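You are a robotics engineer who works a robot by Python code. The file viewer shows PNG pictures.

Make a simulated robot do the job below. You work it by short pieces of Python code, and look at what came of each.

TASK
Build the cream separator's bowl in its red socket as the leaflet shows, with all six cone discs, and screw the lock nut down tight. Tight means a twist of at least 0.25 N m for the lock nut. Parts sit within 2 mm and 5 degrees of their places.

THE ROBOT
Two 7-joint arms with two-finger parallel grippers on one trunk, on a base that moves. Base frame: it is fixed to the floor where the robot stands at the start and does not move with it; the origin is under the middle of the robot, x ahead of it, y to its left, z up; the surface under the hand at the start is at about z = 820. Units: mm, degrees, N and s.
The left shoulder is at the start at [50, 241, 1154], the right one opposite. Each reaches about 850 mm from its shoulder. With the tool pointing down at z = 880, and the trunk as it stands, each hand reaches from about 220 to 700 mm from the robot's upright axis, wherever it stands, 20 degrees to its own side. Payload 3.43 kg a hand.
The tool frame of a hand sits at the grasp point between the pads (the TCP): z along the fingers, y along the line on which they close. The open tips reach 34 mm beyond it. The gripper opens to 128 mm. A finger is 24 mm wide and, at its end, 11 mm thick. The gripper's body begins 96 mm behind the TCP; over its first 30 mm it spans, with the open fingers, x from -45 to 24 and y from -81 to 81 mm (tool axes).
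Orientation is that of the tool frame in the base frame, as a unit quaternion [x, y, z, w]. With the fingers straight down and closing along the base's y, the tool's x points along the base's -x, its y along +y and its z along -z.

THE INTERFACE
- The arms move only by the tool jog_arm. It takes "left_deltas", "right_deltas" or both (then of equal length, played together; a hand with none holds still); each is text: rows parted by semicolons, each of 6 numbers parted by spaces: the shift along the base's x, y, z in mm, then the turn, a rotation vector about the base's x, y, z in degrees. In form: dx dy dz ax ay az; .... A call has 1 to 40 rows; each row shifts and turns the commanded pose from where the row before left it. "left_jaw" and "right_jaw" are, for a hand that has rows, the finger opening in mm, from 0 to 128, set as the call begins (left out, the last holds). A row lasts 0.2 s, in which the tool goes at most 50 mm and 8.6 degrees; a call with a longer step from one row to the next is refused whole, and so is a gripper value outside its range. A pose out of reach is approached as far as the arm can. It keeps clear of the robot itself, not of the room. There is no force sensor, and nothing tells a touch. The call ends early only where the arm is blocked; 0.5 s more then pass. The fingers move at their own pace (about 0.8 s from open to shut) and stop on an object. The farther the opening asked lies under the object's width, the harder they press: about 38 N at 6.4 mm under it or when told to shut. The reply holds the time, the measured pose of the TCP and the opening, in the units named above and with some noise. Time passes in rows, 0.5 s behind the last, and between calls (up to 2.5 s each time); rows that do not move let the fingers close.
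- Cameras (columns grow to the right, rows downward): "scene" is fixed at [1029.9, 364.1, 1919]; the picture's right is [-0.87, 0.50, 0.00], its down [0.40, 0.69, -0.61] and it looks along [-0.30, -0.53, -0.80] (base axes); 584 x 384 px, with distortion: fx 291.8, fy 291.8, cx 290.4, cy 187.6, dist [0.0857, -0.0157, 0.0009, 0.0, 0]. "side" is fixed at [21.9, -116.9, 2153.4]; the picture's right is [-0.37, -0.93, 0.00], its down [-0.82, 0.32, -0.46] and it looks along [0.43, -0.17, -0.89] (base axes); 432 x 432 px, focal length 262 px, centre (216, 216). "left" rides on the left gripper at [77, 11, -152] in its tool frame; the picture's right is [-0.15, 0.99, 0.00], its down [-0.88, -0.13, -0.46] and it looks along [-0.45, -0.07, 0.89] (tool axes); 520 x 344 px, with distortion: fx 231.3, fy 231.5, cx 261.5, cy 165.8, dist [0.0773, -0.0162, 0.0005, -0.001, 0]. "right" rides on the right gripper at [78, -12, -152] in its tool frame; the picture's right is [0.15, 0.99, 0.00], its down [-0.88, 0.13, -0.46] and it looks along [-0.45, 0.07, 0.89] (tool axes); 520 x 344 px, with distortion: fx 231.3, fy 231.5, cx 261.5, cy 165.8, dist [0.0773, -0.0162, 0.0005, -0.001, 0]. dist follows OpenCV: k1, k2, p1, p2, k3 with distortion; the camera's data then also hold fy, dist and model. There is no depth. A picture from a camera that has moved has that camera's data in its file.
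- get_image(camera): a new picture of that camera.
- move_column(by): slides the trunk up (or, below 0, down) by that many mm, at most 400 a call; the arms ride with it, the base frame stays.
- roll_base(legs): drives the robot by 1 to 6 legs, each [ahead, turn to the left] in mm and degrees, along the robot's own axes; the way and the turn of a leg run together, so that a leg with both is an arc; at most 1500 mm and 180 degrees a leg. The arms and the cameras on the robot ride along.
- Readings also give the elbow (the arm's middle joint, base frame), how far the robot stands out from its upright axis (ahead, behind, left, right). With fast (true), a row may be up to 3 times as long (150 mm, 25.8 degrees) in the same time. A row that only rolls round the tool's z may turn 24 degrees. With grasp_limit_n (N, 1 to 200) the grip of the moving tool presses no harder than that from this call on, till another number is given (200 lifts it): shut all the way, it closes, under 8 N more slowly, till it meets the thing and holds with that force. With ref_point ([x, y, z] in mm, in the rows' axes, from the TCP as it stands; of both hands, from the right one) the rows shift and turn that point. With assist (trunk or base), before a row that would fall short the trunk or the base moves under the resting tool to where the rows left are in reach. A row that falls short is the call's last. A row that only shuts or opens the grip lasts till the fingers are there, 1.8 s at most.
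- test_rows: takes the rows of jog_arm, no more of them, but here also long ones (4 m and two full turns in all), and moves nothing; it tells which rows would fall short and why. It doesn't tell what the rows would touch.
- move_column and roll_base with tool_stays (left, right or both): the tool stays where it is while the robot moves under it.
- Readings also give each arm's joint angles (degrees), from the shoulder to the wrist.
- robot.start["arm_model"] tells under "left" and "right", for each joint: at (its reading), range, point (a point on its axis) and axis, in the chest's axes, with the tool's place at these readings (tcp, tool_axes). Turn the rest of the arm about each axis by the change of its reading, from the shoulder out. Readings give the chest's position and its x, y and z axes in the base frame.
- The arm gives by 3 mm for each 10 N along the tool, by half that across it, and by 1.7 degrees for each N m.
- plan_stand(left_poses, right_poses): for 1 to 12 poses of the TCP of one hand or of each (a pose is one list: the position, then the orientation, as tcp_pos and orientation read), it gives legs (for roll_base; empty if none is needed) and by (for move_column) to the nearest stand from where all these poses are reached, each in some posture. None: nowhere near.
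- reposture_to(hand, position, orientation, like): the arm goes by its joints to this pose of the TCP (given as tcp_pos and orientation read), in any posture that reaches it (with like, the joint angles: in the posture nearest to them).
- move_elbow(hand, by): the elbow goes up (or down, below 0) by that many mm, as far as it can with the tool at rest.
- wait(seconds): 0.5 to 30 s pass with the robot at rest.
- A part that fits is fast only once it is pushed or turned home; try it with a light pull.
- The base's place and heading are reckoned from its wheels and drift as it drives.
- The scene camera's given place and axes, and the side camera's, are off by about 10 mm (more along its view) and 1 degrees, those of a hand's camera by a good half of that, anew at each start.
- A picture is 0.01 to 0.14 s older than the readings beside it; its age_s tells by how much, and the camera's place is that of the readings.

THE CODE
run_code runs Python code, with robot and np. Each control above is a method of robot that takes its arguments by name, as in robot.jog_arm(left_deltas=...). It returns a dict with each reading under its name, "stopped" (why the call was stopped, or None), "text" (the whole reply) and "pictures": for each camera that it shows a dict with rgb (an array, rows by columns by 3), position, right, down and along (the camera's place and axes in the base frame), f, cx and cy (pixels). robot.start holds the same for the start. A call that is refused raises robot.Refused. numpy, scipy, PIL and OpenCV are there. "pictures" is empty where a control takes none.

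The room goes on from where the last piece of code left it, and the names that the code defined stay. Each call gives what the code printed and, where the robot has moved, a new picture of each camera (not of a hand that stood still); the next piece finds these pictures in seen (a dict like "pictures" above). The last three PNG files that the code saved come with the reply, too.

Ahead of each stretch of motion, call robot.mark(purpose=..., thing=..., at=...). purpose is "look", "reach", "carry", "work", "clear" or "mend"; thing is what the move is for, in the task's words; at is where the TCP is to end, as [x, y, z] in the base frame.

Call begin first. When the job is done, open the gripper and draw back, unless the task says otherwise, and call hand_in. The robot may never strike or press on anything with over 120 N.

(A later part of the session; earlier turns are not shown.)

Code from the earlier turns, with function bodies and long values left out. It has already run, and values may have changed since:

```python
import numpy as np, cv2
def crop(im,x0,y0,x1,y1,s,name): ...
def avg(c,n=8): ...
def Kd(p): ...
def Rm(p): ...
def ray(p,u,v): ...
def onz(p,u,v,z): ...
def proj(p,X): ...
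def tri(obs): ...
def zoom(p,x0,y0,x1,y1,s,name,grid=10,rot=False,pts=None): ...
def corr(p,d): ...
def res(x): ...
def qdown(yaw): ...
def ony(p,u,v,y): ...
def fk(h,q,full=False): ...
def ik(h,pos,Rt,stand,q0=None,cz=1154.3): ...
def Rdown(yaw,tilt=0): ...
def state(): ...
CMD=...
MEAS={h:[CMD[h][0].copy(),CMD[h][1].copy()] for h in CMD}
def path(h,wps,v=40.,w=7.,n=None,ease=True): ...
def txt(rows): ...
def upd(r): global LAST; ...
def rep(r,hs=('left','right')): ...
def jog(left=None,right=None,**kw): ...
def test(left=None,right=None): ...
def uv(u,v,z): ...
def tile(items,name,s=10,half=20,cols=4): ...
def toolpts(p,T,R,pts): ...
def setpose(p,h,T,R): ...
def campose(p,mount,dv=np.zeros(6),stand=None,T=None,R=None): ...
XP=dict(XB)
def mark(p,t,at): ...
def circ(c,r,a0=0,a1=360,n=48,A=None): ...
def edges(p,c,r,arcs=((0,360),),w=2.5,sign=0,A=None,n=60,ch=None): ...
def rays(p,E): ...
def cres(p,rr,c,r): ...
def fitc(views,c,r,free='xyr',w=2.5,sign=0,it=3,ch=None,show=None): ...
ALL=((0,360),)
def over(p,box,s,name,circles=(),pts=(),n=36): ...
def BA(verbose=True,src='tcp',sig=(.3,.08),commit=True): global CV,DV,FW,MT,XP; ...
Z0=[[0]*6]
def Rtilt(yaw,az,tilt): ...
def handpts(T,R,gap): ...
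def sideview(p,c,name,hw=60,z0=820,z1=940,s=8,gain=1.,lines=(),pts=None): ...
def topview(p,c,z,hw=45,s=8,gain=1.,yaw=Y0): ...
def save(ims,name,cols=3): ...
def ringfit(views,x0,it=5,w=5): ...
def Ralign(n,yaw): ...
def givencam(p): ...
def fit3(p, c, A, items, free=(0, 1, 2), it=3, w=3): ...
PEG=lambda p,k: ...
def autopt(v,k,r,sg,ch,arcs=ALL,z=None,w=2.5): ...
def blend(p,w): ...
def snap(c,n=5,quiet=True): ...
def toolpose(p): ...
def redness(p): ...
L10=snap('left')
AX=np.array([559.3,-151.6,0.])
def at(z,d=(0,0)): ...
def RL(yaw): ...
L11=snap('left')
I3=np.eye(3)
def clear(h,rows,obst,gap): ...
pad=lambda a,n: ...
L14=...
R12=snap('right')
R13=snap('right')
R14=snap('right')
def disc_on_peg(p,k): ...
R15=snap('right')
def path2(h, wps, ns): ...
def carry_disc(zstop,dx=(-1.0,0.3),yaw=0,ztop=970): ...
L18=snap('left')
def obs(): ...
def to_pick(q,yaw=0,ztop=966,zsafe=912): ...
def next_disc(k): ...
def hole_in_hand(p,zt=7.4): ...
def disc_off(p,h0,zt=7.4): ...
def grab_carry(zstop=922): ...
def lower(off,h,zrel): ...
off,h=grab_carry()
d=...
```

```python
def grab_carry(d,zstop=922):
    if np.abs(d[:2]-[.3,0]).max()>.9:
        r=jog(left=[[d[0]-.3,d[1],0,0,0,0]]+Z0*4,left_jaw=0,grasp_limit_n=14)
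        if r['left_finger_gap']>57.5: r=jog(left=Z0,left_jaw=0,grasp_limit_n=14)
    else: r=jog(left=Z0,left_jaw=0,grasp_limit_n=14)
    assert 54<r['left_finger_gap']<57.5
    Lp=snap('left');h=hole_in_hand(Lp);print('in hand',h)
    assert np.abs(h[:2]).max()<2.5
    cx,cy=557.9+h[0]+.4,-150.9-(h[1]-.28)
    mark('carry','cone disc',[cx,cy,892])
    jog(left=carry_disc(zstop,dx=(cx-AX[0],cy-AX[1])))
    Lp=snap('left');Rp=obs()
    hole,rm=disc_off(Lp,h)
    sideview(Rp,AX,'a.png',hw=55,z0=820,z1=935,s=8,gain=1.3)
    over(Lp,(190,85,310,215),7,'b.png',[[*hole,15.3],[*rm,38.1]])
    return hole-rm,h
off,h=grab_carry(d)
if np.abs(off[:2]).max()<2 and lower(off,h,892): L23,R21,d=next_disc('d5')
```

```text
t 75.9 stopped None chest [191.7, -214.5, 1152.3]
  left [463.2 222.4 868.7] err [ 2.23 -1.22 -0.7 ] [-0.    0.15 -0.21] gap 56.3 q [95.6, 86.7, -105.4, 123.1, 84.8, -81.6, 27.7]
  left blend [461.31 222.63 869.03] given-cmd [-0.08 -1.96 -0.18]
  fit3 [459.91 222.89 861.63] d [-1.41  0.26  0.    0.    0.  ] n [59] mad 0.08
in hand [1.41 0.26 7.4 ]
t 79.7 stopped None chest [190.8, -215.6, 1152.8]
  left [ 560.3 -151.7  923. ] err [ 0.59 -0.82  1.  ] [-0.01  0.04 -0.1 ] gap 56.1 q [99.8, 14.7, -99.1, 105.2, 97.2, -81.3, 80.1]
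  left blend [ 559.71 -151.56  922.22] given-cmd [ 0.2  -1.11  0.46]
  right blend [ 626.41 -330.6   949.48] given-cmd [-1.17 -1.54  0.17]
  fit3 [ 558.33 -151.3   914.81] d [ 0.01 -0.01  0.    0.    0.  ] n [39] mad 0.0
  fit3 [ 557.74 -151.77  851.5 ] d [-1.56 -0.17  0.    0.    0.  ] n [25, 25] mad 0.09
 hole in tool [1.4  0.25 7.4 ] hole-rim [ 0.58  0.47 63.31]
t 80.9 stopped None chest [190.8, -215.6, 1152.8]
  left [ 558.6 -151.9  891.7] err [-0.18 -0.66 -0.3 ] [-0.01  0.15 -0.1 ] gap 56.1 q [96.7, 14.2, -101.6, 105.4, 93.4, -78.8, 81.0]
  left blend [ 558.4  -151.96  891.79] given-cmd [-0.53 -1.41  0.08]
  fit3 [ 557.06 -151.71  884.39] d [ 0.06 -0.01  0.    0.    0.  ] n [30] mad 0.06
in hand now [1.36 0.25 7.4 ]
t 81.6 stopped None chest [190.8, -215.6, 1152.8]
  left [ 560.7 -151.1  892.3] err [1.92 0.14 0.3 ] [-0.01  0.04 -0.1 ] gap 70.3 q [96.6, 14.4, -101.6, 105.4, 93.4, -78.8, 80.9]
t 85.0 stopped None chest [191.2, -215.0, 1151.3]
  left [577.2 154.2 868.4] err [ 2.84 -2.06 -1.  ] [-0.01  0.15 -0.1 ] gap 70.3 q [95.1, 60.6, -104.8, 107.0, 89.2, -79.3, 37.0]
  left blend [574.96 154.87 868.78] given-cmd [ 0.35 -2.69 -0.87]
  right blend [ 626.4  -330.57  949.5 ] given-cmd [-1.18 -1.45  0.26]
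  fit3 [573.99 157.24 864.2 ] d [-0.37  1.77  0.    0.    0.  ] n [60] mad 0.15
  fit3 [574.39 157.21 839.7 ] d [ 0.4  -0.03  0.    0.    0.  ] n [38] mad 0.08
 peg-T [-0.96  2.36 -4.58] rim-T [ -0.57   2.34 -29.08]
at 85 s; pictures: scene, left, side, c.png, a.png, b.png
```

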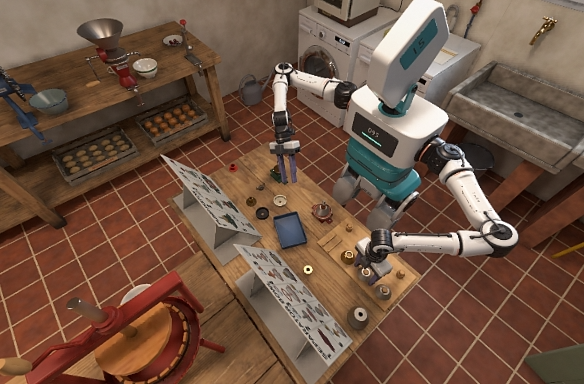

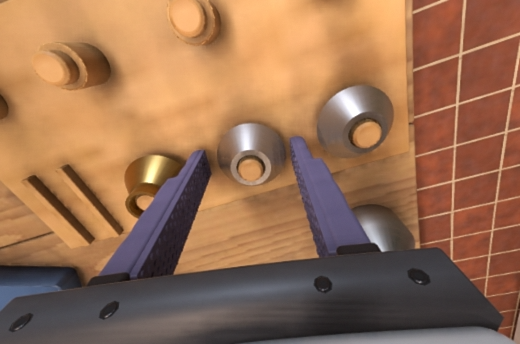

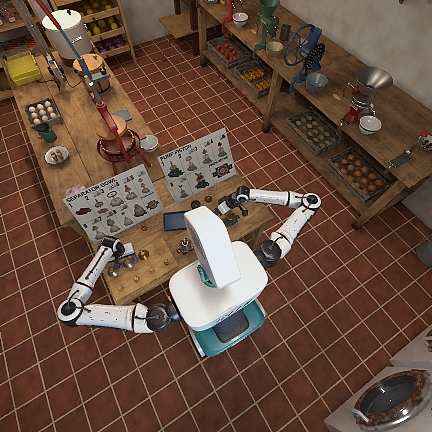

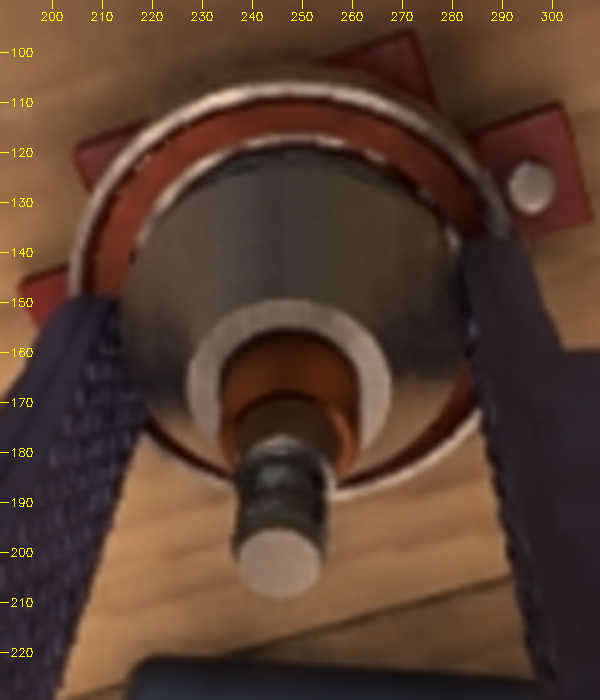

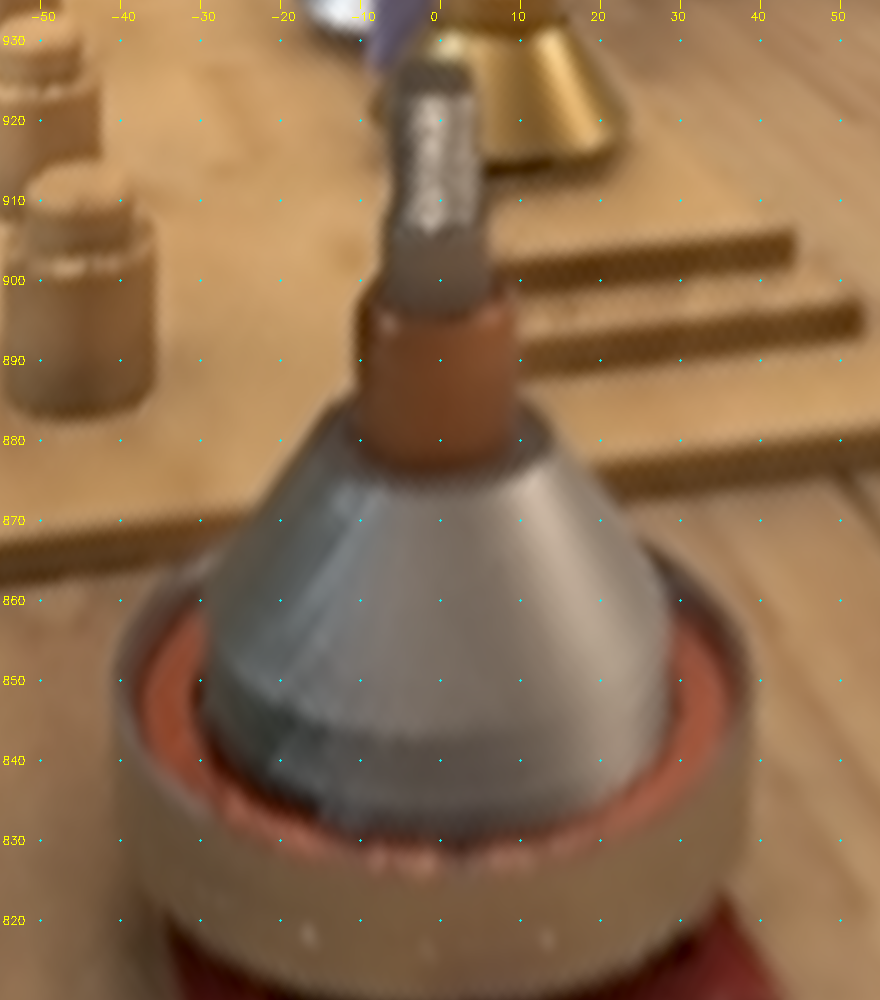

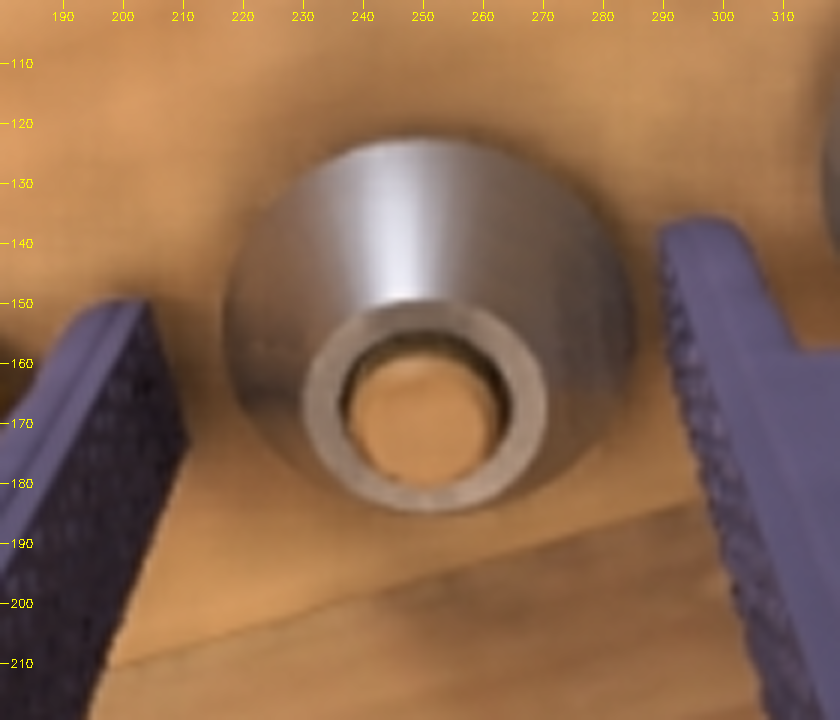

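```python
XP['d6']=XP['d6']+[-.5,2.0,0]
off,h=grab_carry(d)
if np.abs(off[:2]).max()<2 and lower(off,h,895.5): L24,R22,d=next_disc('d6')
```

```text
t 86.5 stopped None chest [191.2, -215.0, 1151.3]
  left [574.3 156.8 869.3] err [ 0.81 -1.8  -0.1 ] [-0.12  0.15 -0.1 ] gap 56.8 q [95.1, 60.9, -104.8, 106.8, 89.2, -79.3, 36.5]
  left blend [573.88 157.24 868.98] given-cmd [ 1.56 -2.84 -0.98]
  fit3 [572.6  157.3  861.58] d [-1.29  0.07  0.    0.    0.  ] n [58] mad 0.09
in hand [1.29 0.07 7.4 ]
t 90.1 stopped None chest [190.3, -216.0, 1153.9]
  left [ 561.5 -150.8  922.6] err [ 1.91 -0.11  0.6 ] [-0.12 -0.08 -0.1 ] gap 56.3 q [99.5, 14.8, -99.0, 105.4, 96.8, -81.3, 80.3]
  left blend [ 560.11 -151.19  922.17] given-cmd [ 0.98 -1.1   0.67]
  right blend [ 626.43 -330.6   949.53] given-cmd [-1.05 -1.55  0.28]
  fit3 [ 558.86 -151.16  914.76] d [ 0.01 -0.03  0.    0.    0.  ] n [38] mad 0.07
  fit3 [ 558.6  -151.66  851.5 ] d [-0.7  -0.06  0.    0.    0.  ] n [25, 25] mad 0.09
 hole in tool [1.28 0.04 7.4 ] hole-rim [ 0.26  0.5  63.26]
t 91.2 stopped None chest [190.3, -216.0, 1153.9]
  left [ 562.1 -151.7  895.2] err [ 3.12 -0.61 -0.3 ] [-0.01 -0.08  0.01] gap 56.3 q [96.7, 14.3, -101.1, 105.3, 93.5, -79.2, 81.0]
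  left blend [ 559.66 -151.84  895.23] given-cmd [ 0.42 -1.6  -0.18]
  fit3 [ 558.43 -151.8   887.83] d [ 0.03 -0.03  0.    0.    0.  ] n [30] mad 0.04
in hand now [1.26 0.04 7.4 ]
t 92.0 stopped None chest [190.3, -216.0, 1153.8]
  left [ 562.1 -151.8  895.2] err [ 3.12 -0.71 -0.3 ] [-0.01 -0.08 -0.1 ] gap 70.0 q [96.8, 14.3, -101.1, 105.3, 93.5, -79.2, 81.0]
t 95.9 stopped None chest [191.3, -215.1, 1157.1]
  left [559.2 240.7 869. ] err [ 0.79 -0.64 -0.4 ] [-0.01 -0.08 -0.1 ] gap 70.0 q [92.7, 70.6, -102.6, 101.7, 88.7, -79.7, 22.0]
  left blend [558.7  240.72 869.2 ] given-cmd [ 1.19 -1.02  0.18]
  right blend [ 626.43 -330.59  949.51] given-cmd [-1.06 -1.53  0.3 ]
  fit3 [558.91 239.44 864.2 ] d [ 0.51 -1.1   0.    0.    0.  ] n [60] mad 0.14
  fit3 [559.2  239.46 839.7 ] d [0.29 0.02 0.   0.   0.  ] n [36] mad 0.08
 peg-T [ 0.21 -1.28 -5.  ] rim-T [  0.49  -1.26 -29.5 ]
at 96 s; pictures: scene, left, side, c.png, a.png, b.png
```

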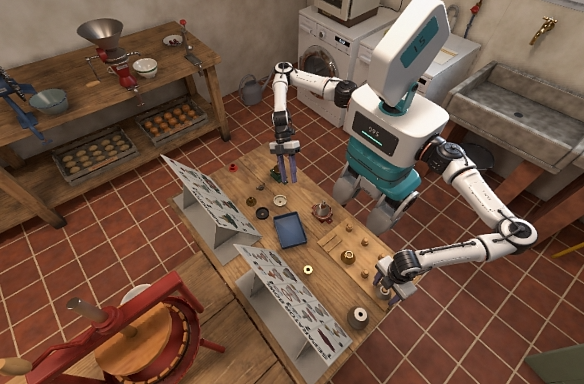

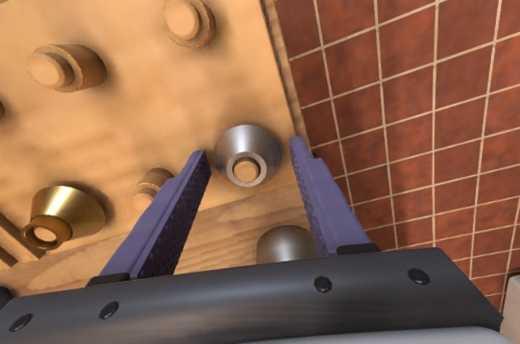

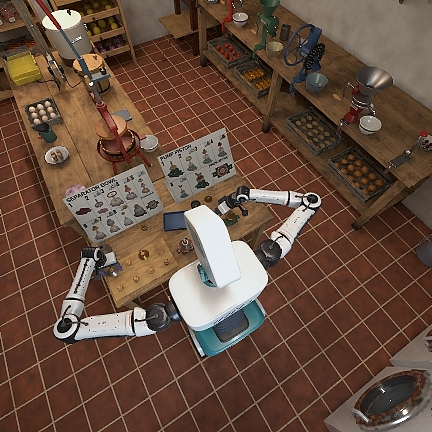

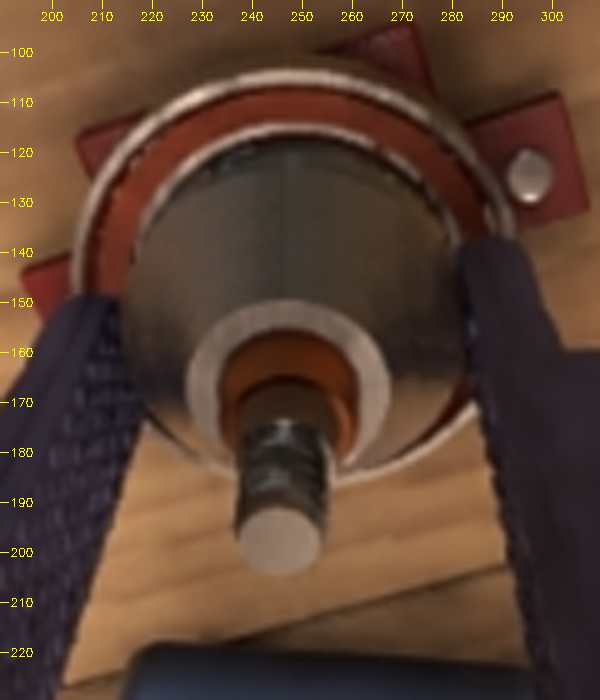

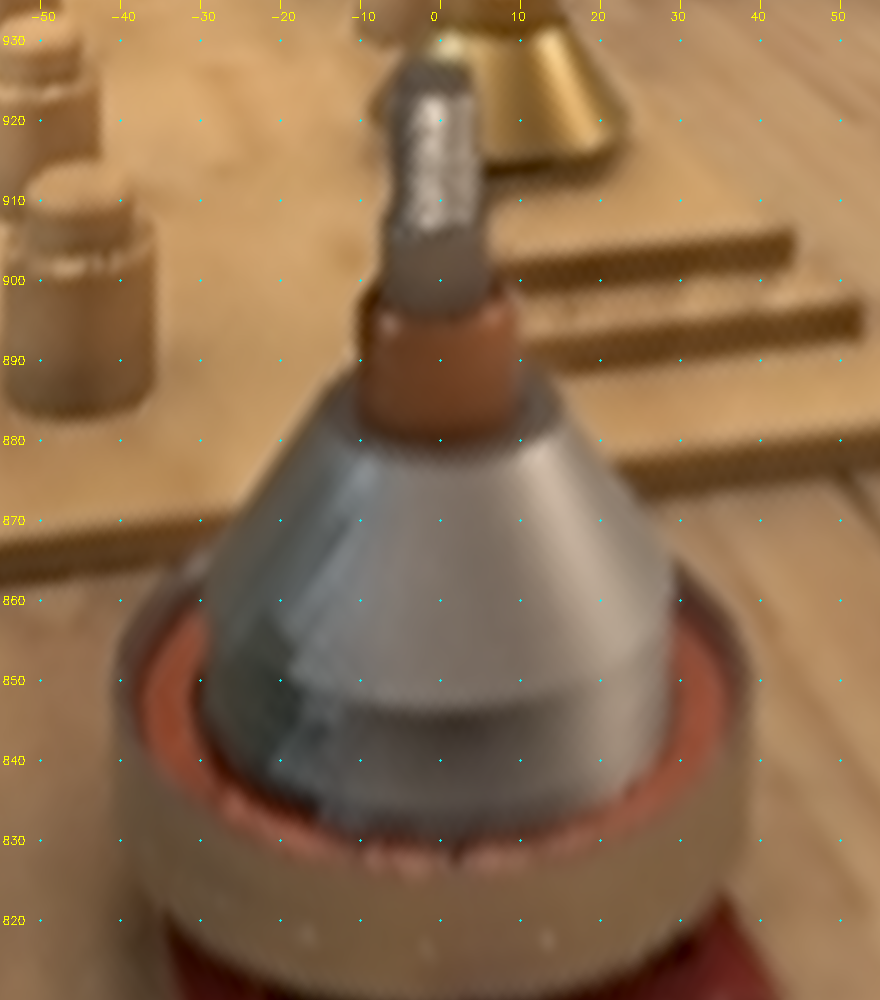

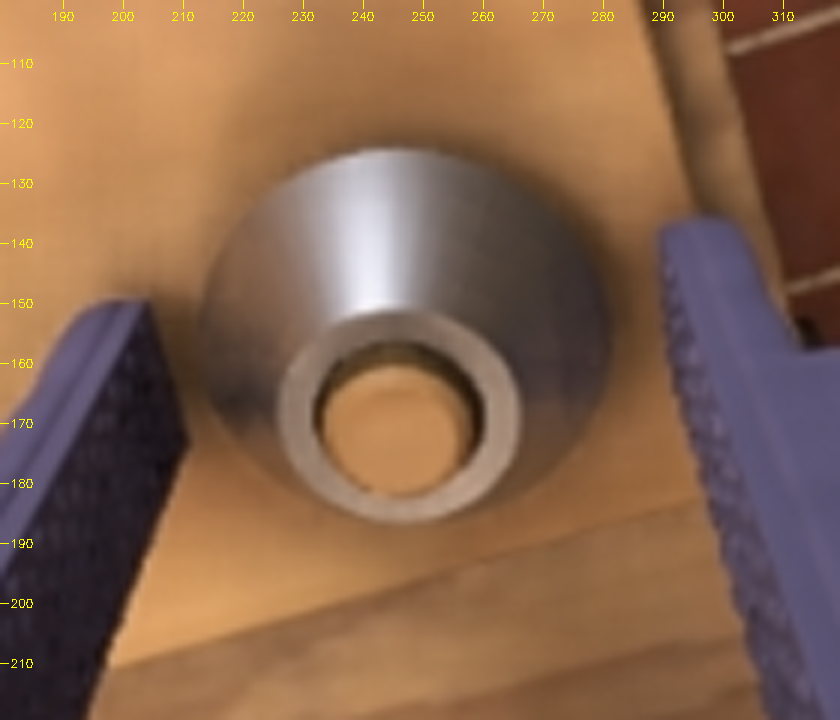

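```python
off,h=grab_carry(d)
ok=np.abs(off[:2]).max()<2 and lower(off,h,899.3);print(ok)
tp=XP['top']
vs=[(CV['L9'],ALL),(L10,ALL),(R13,ALL),(L24,ALL),(L18,ALL),(L14,ALL),(CV['L1'],ALL)]
print('collar in');ci=fitc(vs,[*tp[:2],872],10.9,'xyzr',w=2.5,sign=1)
print('collar out');co=fitc(vs,[*ci[:3]],14,'r',w=1.5)
print('rim');crm=fitc(vs,[*tp[:2],840],29,'xyzr',w=2.5)
print('peg');cp=fitc(vs,tp,9.3,'xyzr',w=2,sign=-1)
over(L10,(275,30,390,145),8,'a.png',[ci,co,crm,cp,[*ci[:2],861.5,15.3]])
sideview(R15,tp,'b.png',hw=45,z0=820,z1=890,s=10,gain=1.2)
```

```text
t 97.3 stopped None chest [191.3, -215.0, 1157.1]
  left [559.4 238.7 868.7] err [ 0.8  -1.37 -0.7 ] [-0.01 -0.08 -0.1 ] gap 56.4 q [92.7, 70.6, -102.6, 102.0, 88.5, -79.7, 22.4]
  left blend [558.17 238.98 869.45] given-cmd [-1.72 -2.21  1.52]
  fit3 [558.32 239.28 862.05] d [0.12 0.29 0.   0.   0.  ] n [58] mad 0.09
in hand [-0.12  0.29  7.4 ]
t 101.3 stopped None chest [191.8, -215.9, 1152.5]
  left [ 559.6 -151.3  920.5] err [ 1.42 -0.39 -1.5 ] [-0.12  0.04  0.13] gap 56.3 q [99.6, 14.6, -99.3, 105.6, 97.1, -81.0, 80.6]
  left blend [ 558.2  -151.94  921.34] given-cmd [-0.55 -2.92 -0.54]
  right blend [ 626.4  -330.57  949.5 ] given-cmd [-1.17 -1.44  0.27]
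  fit3 [ 558.4  -151.64  913.94] d [0.06 0.01 0.   0.   0.  ] n [40] mad 0.08
  fit3 [ 558.82 -151.45  851.5 ] d [-0.48  0.15  0.    0.    0.  ] n [25, 25] mad 0.09
 hole in tool [-0.19  0.3   7.4 ] hole-rim [-0.43 -0.19 62.44]
t 102.2 stopped None chest [191.9, -215.9, 1152.5]
  left [ 559.1 -150.4  898.3] err [ 0.85  0.23 -1.  ] [-0.12  0.15  0.13] gap 56.3 q [97.4, 14.6, -101.0, 105.7, 94.3, -79.3, 81.0]
  left blend [ 558.22 -151.16  898.77] given-cmd [-0.16 -1.58 -0.51]
  fit3 [ 558.45 -150.85  891.37] d [0.09 0.03 0.   0.   0.  ] n [30] mad 0.07
in hand now [-0.21  0.32  7.4 ]
True
collar in
  fit [589.66  72.   869.46  11.11] n 319 mad 0.19
collar out
  fit [589.66  72.   869.46  13.7 ] n 259 mad 0.37
rim
  fit [589.44  72.08 840.12  28.88] n 338 mad 0.35
peg
  fit [589.3   72.34 866.6    7.43] n 406 mad 0.32
at 102 s; pictures: scene, left, side, c.png, a.png, b.png
```

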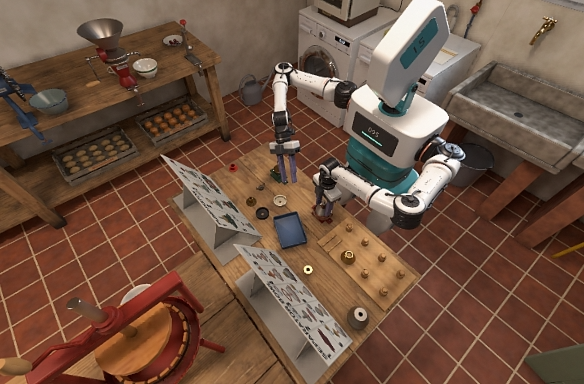

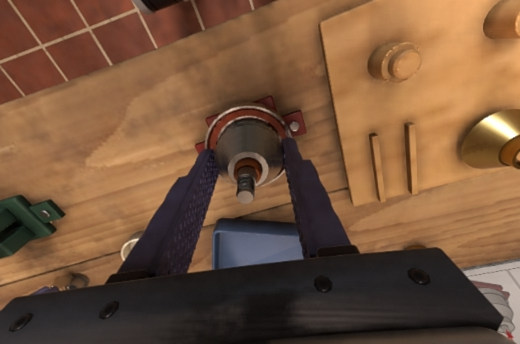

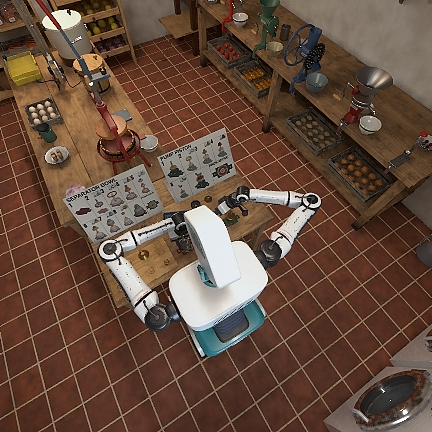

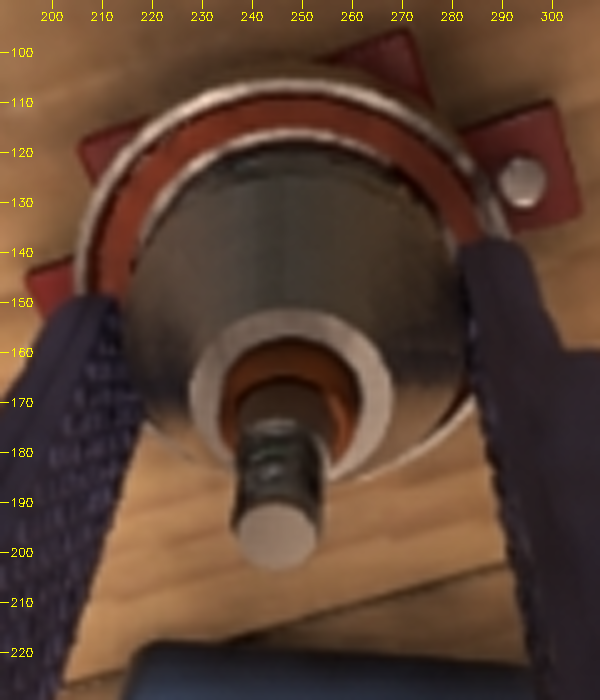

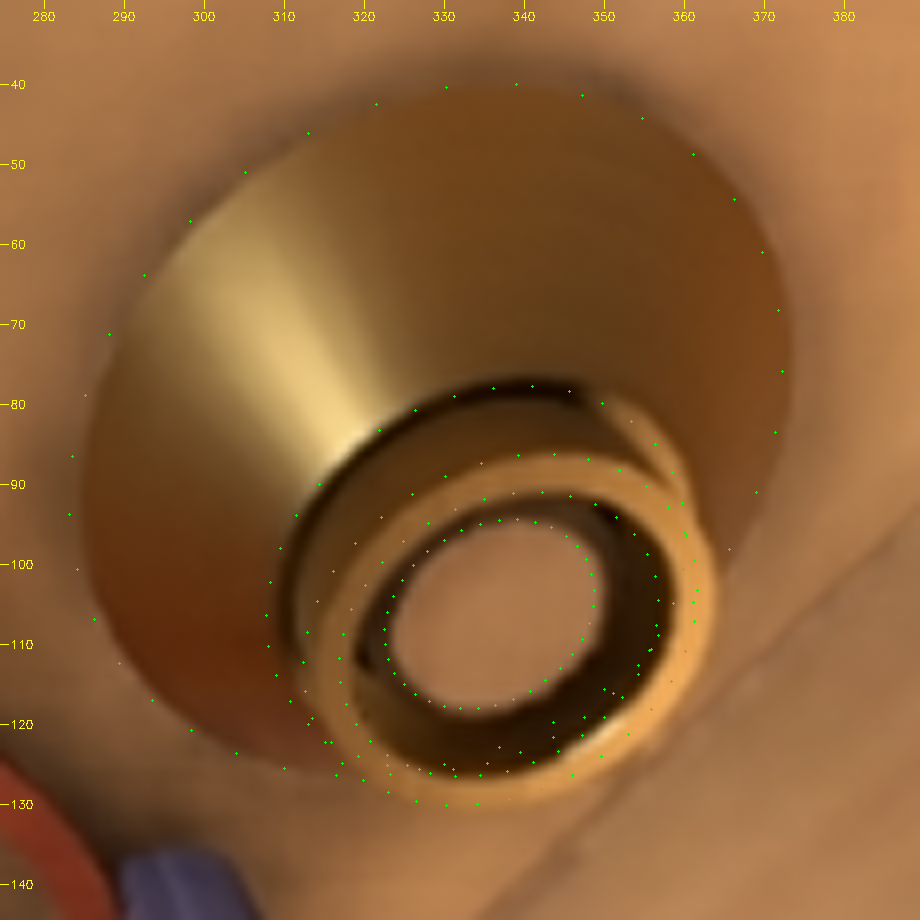

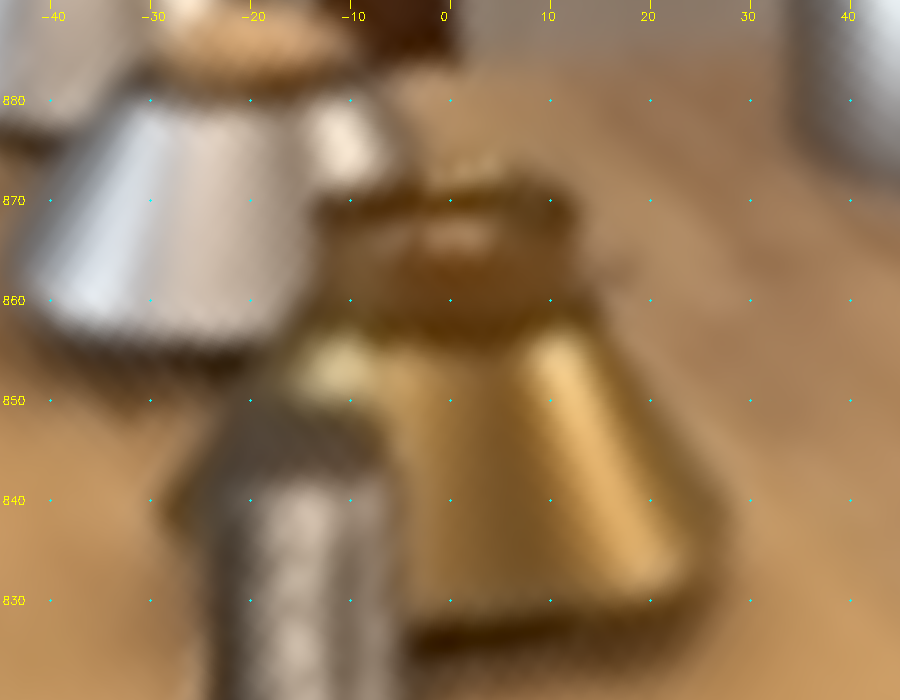

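```python
mark('clear','cone disc',at(966))
jog(left=Z0,left_jaw=70)
q=[589.4,73.0,869.4]
mark('reach','top disc',q)
jog(left=to_pick(q,zsafe=916))
L25=snap('left');R23=obs();T,R=toolpose(L25)
c1,_=fit3(L25,[589.6,72,869.5],I3,[(11.1,0,ALL,1,None)],free=(0,1),w=3)
c2,_=fit3(L25,[*c1[:2],839.9],I3,[(28.9,0,((70,290),),0,None)],free=(0,1),w=2)
print(c1-T,c2-T)
sideview(R23,AX,'a.png',hw=55,z0=810,z1=935,s=8,gain=1.3)
over(L25,(185,100,315,220),7,'b.png',[[*c1,11.1],[*c2,28.9]])
```

```text
t 102.9 stopped None chest [191.8, -216.0, 1152.5]
  left [ 560.  -151.2  898.4] err [ 1.75 -0.57 -0.9 ] [-0.12  0.04  0.13] gap 70.0 q [97.3, 14.6, -101.1, 105.5, 94.2, -79.2, 80.8]
t 105.9 stopped None chest [191.0, -214.8, 1154.2]
  left [590.5  73.4 869.1] err [ 1.1  0.4 -0.3] [-0.12  0.04  0.13] gap 70.0 q [93.9, 48.7, -104.2, 107.5, 88.9, -78.3, 49.5]
  left blend [589.17  72.47 868.9 ] given-cmd [-1.22 -1.7  -1.11]
  right blend [ 626.43 -330.6   949.5 ] given-cmd [-1.07 -1.55  0.27]
  fit3 [589.83  72.09 869.5 ] d [0.23 0.09 0.   0.   0.  ] n [60] mad 0.18
  fit3 [589.51  72.12 839.9 ] d [-0.31  0.03  0.    0.    0.  ] n [33] mad 0.09
[ 0.65 -0.38  0.6 ] [  0.34  -0.36 -29.  ]
at 106 s; pictures: scene, left, side, a.png, b.png
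```

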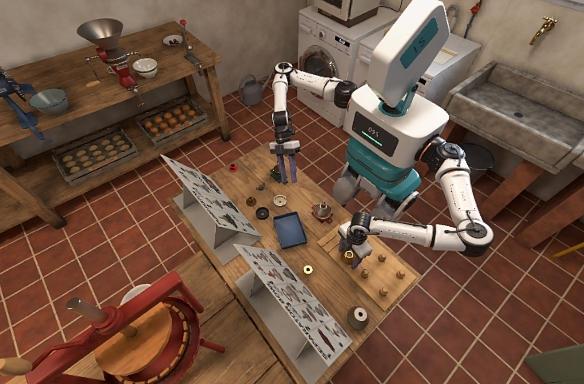

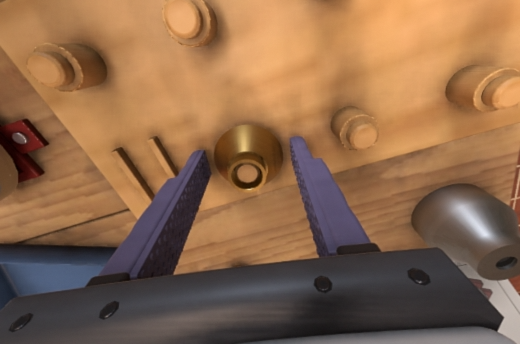

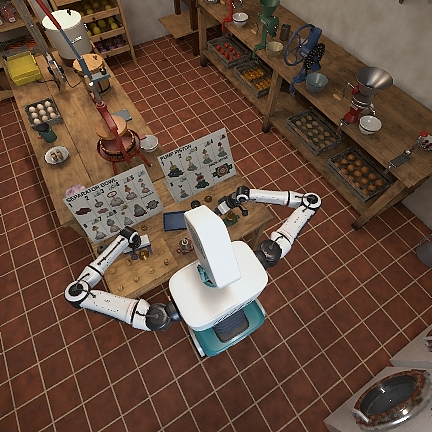

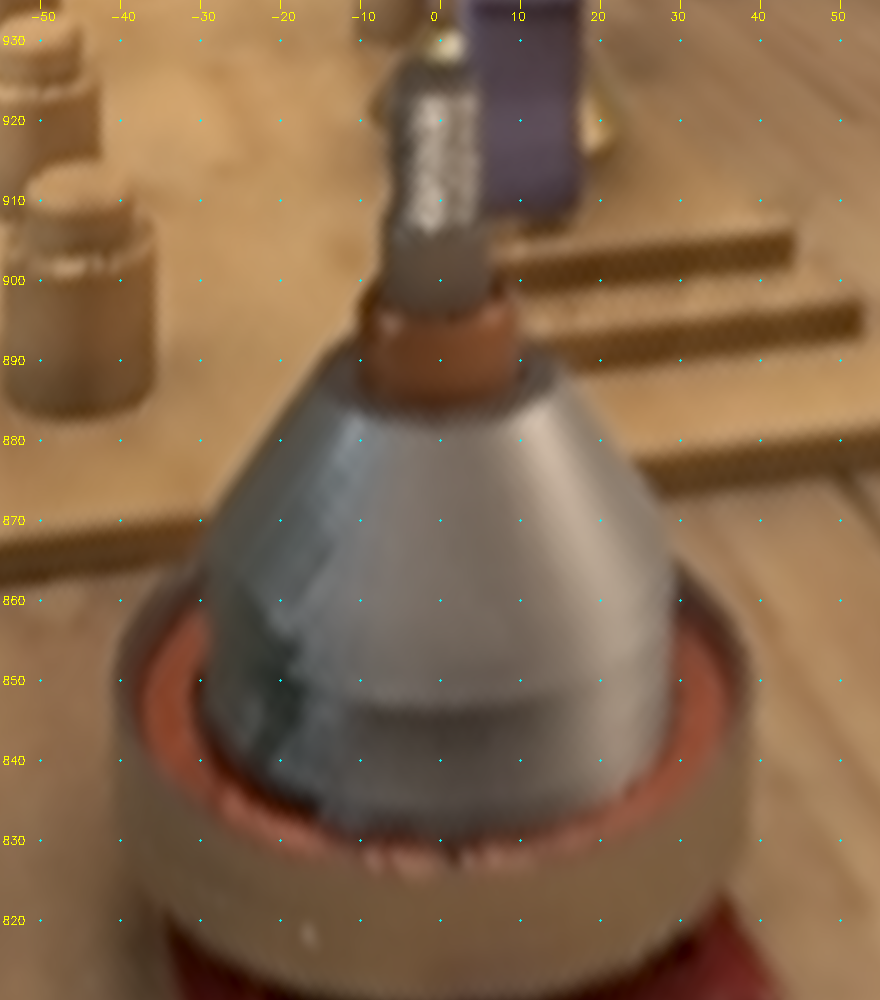

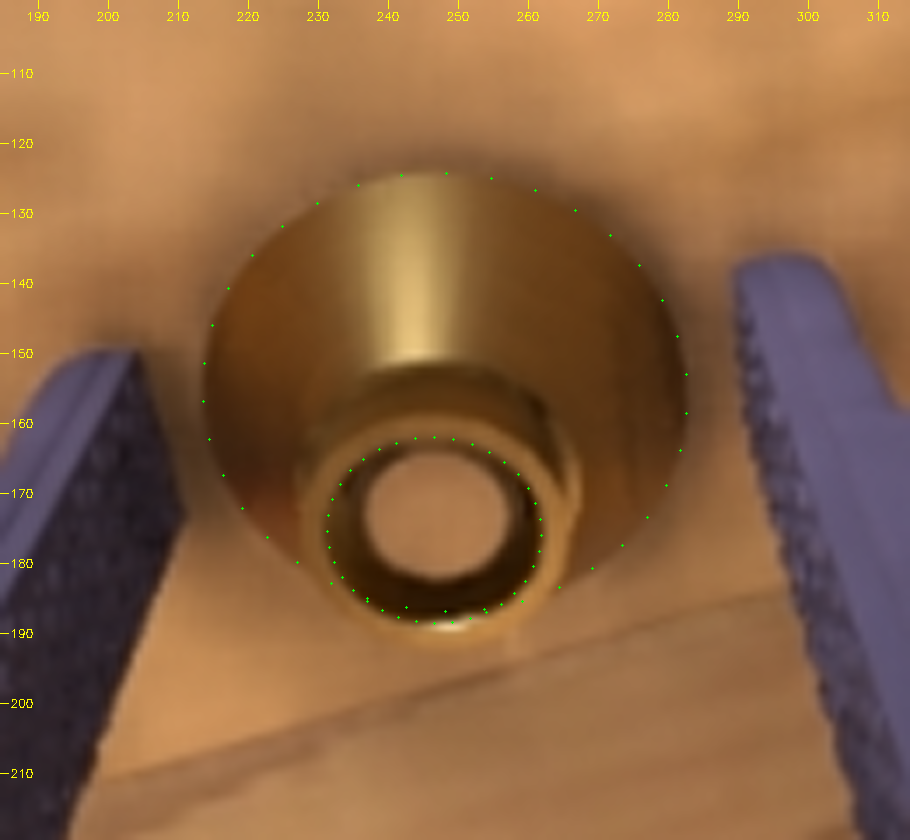

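```python
r=jog(left=Z0,left_jaw=0,grasp_limit_n=14)
assert 54<r['left_finger_gap']<58
Lp=snap('left');T,R=toolpose(Lp)
c1,_=fit3(Lp,T+R@[-.6,0,-.6],I3,[(11.1,0,ALL,1,None)],free=(0,1),w=2.5);h=R.T@(c1-T);print(h)
cx,cy=557.9+(h[0]+.15)+.4,-150.9-(h[1]-.28)
mark('carry','top disc',[cx,cy,903])
jog(left=carry_disc(926,dx=(cx-AX[0],cy-AX[1])))
L26=snap('left');R24=obs();T,R=toolpose(L26)
c1,_=fit3(L26,T+R@h,I3,[(11.1,0,ALL,1,None)],free=(0,1),w=1.6)
c2,_=fit3(L26,T+R@[h[0],h[1],29],I3,[(28.9,0,((120,240),),0,None)],free=(0,1),w=1.6)
rm,_=fit3(L26,at(851.5),I3,[(38.1,0,((105,255),),1,None),(40.2,0,((105,255),),-1,None)],free=(0,1),w=2.5)
print(R.T@(c1-T),c1-rm,c2-rm)
sideview(R24,AX,'a.png',hw=55,z0=820,z1=935,s=8,gain=1.3)
over(L26,(190,85,310,215),7,'b.png',[[*c1,11.1],[*rm,38.1]])
```

```text
t 108.0 stopped None chest [190.9, -214.8, 1154.2]
  left [590.5  73.4 869.4] err [1.1 0.4 0. ] [-0.12  0.04  0.13] gap 56.7 q [93.9, 48.8, -104.2, 107.6, 88.9, -78.4, 49.5]
  left blend [589.17  72.49 869.02] given-cmd [-1.21 -1.65 -0.91]
  fit3 [589.79  72.21 869.62] d [ 0.02 -0.28  0.    0.    0.  ] n [60] mad 0.18
[-0.62 -0.28 -0.6 ]
t 111.0 stopped None chest [190.2, -215.1, 1156.5]
  left [ 558.9 -151.   925. ] err [ 1.07 -0.66 -1.  ] [-0.12  0.15  0.13] gap 56.7 q [99.3, 15.0, -98.8, 105.7, 96.9, -81.5, 80.5]
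  left blend [ 557.98 -150.96  925.16] given-cmd [ 0.32 -1.02 -1.76]
  right blend [ 626.45 -330.6   949.5 ] given-cmd [-1.08 -1.54  0.26]
  fit3 [ 558.83 -151.18  925.76] d [0.23 0.05 0.   0.   0.  ] n [55] mad 0.16
  fit3 [ 558.27 -151.14  896.16] d [-0.37  0.14  0.    0.    0.  ] n [16] mad 0.06
  fit3 [ 558.39 -151.97  851.5 ] d [-0.91 -0.37  0.    0.    0.  ] n [25, 25] mad 0.09
[-0.85 -0.22 -0.6 ] [ 0.43  0.79 74.26] [-0.13  0.83 44.66]
at 111 s; pictures: scene, left, side, a.png, b.png
```

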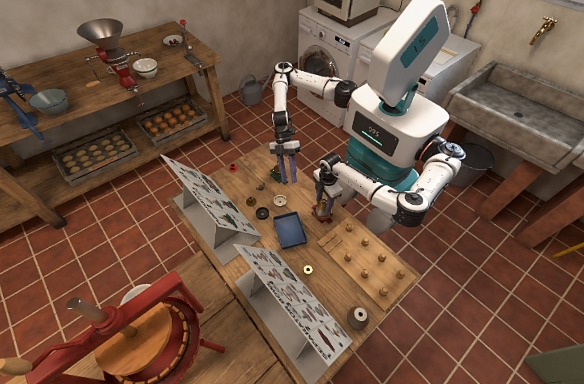

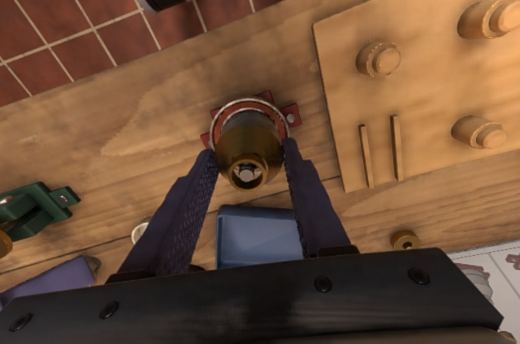

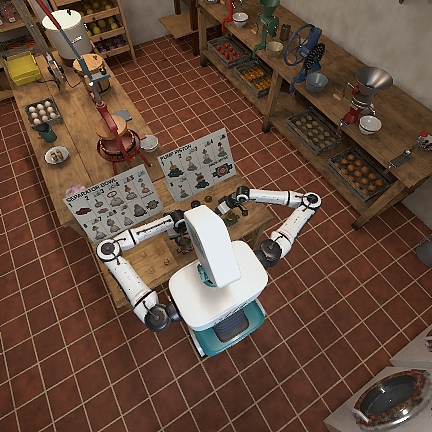

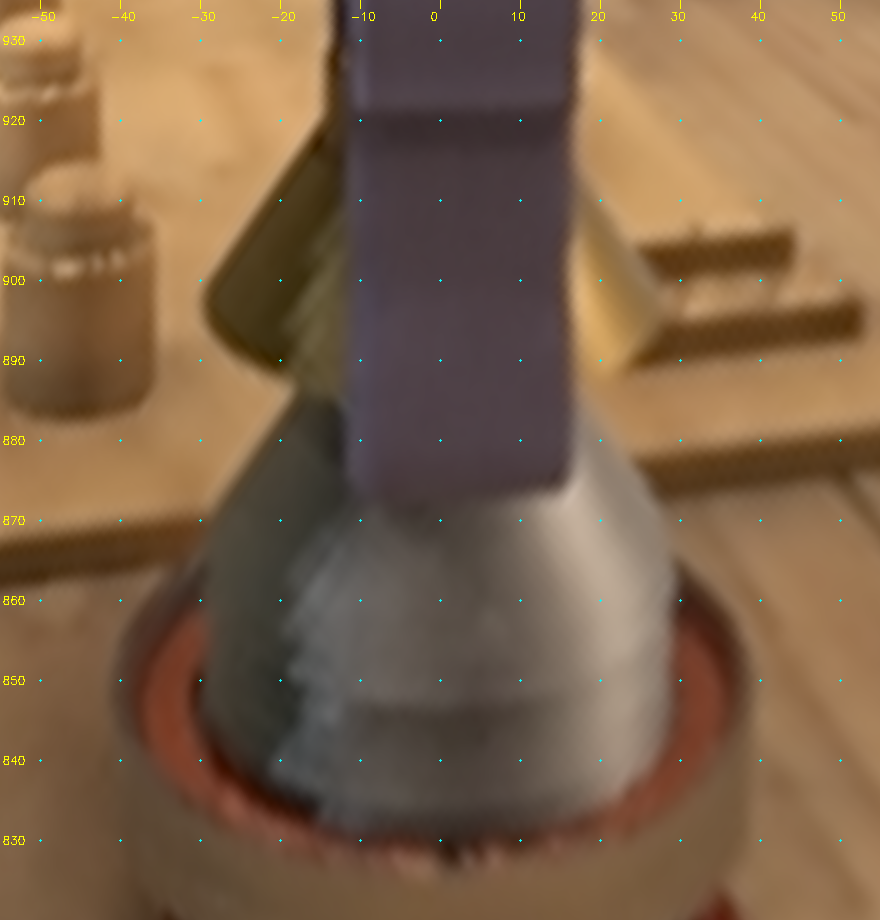

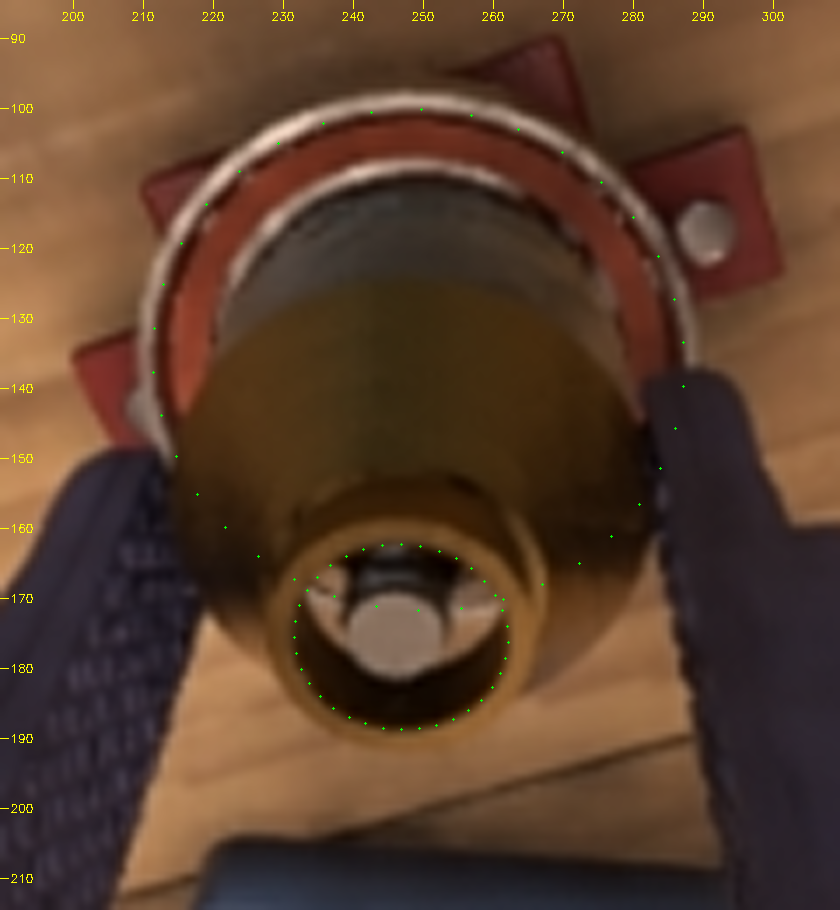

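```python
r=jog(left=[[-.4,-.65,-6,0,0,0],[0,0,-8,0,0,0],[0,0,-6,0,0,0],[0,0,-3.5,0,0,0]])
Lp=snap('left');T,R=toolpose(Lp)
c1,_=fit3(Lp,T+R@h,I3,[(11.1,0,ALL,1,None)],free=(0,1),w=1.6);print(R.T@(c1-T))
zoom(Lp,190,90,310,220,6,'c.png')
HD=XP['hood']
a,_,_=sideview(L25,HD,None,hw=50,z0=780,z1=900,s=6,gain=1.2)
b,_,_=sideview(R15,HD,None,hw=50,z0=780,z1=900,s=6,gain=1.2)
save([a,b],'a.png',2)
print('hood hole');hh=fitc([(CV['L3'],ALL),(CV['L2'],ALL),(CV['L4'],ALL),(L25,ALL),(CV['L6'],ALL)],HD,7,'xyzr',sign=1)
NT=XP['nut']
save([topview(p,NT,835,hw=26,s=9,gain=1.3) for p in (CV['L3'],CV['L4'],CV['L2'],L11,R14,R12)],'b.png',3)
```

```text
t 112.1 stopped None chest [190.1, -215.1, 1156.5]
  left [ 558.5 -148.5  902.2] err [ 1.07  2.49 -0.3 ] [-0.12  0.04  0.13] gap 56.7 q [97.0, 14.7, -100.5, 105.8, 94.1, -79.7, 81.1]
  left blend [ 557.66 -150.88  902.06] given-cmd [ 0.64 -1.24 -0.85]
  fit3 [ 558.38 -151.11  902.66] d [0.11 0.05 0.   0.   0.  ] n [57] mad 0.21
[-0.73 -0.23 -0.6 ]
hood hole
  fit [690.3  261.48 881.24   7.04] n 288 mad 0.23
at 112 s; pictures: scene, left, side, c.png, a.png, b.png
```

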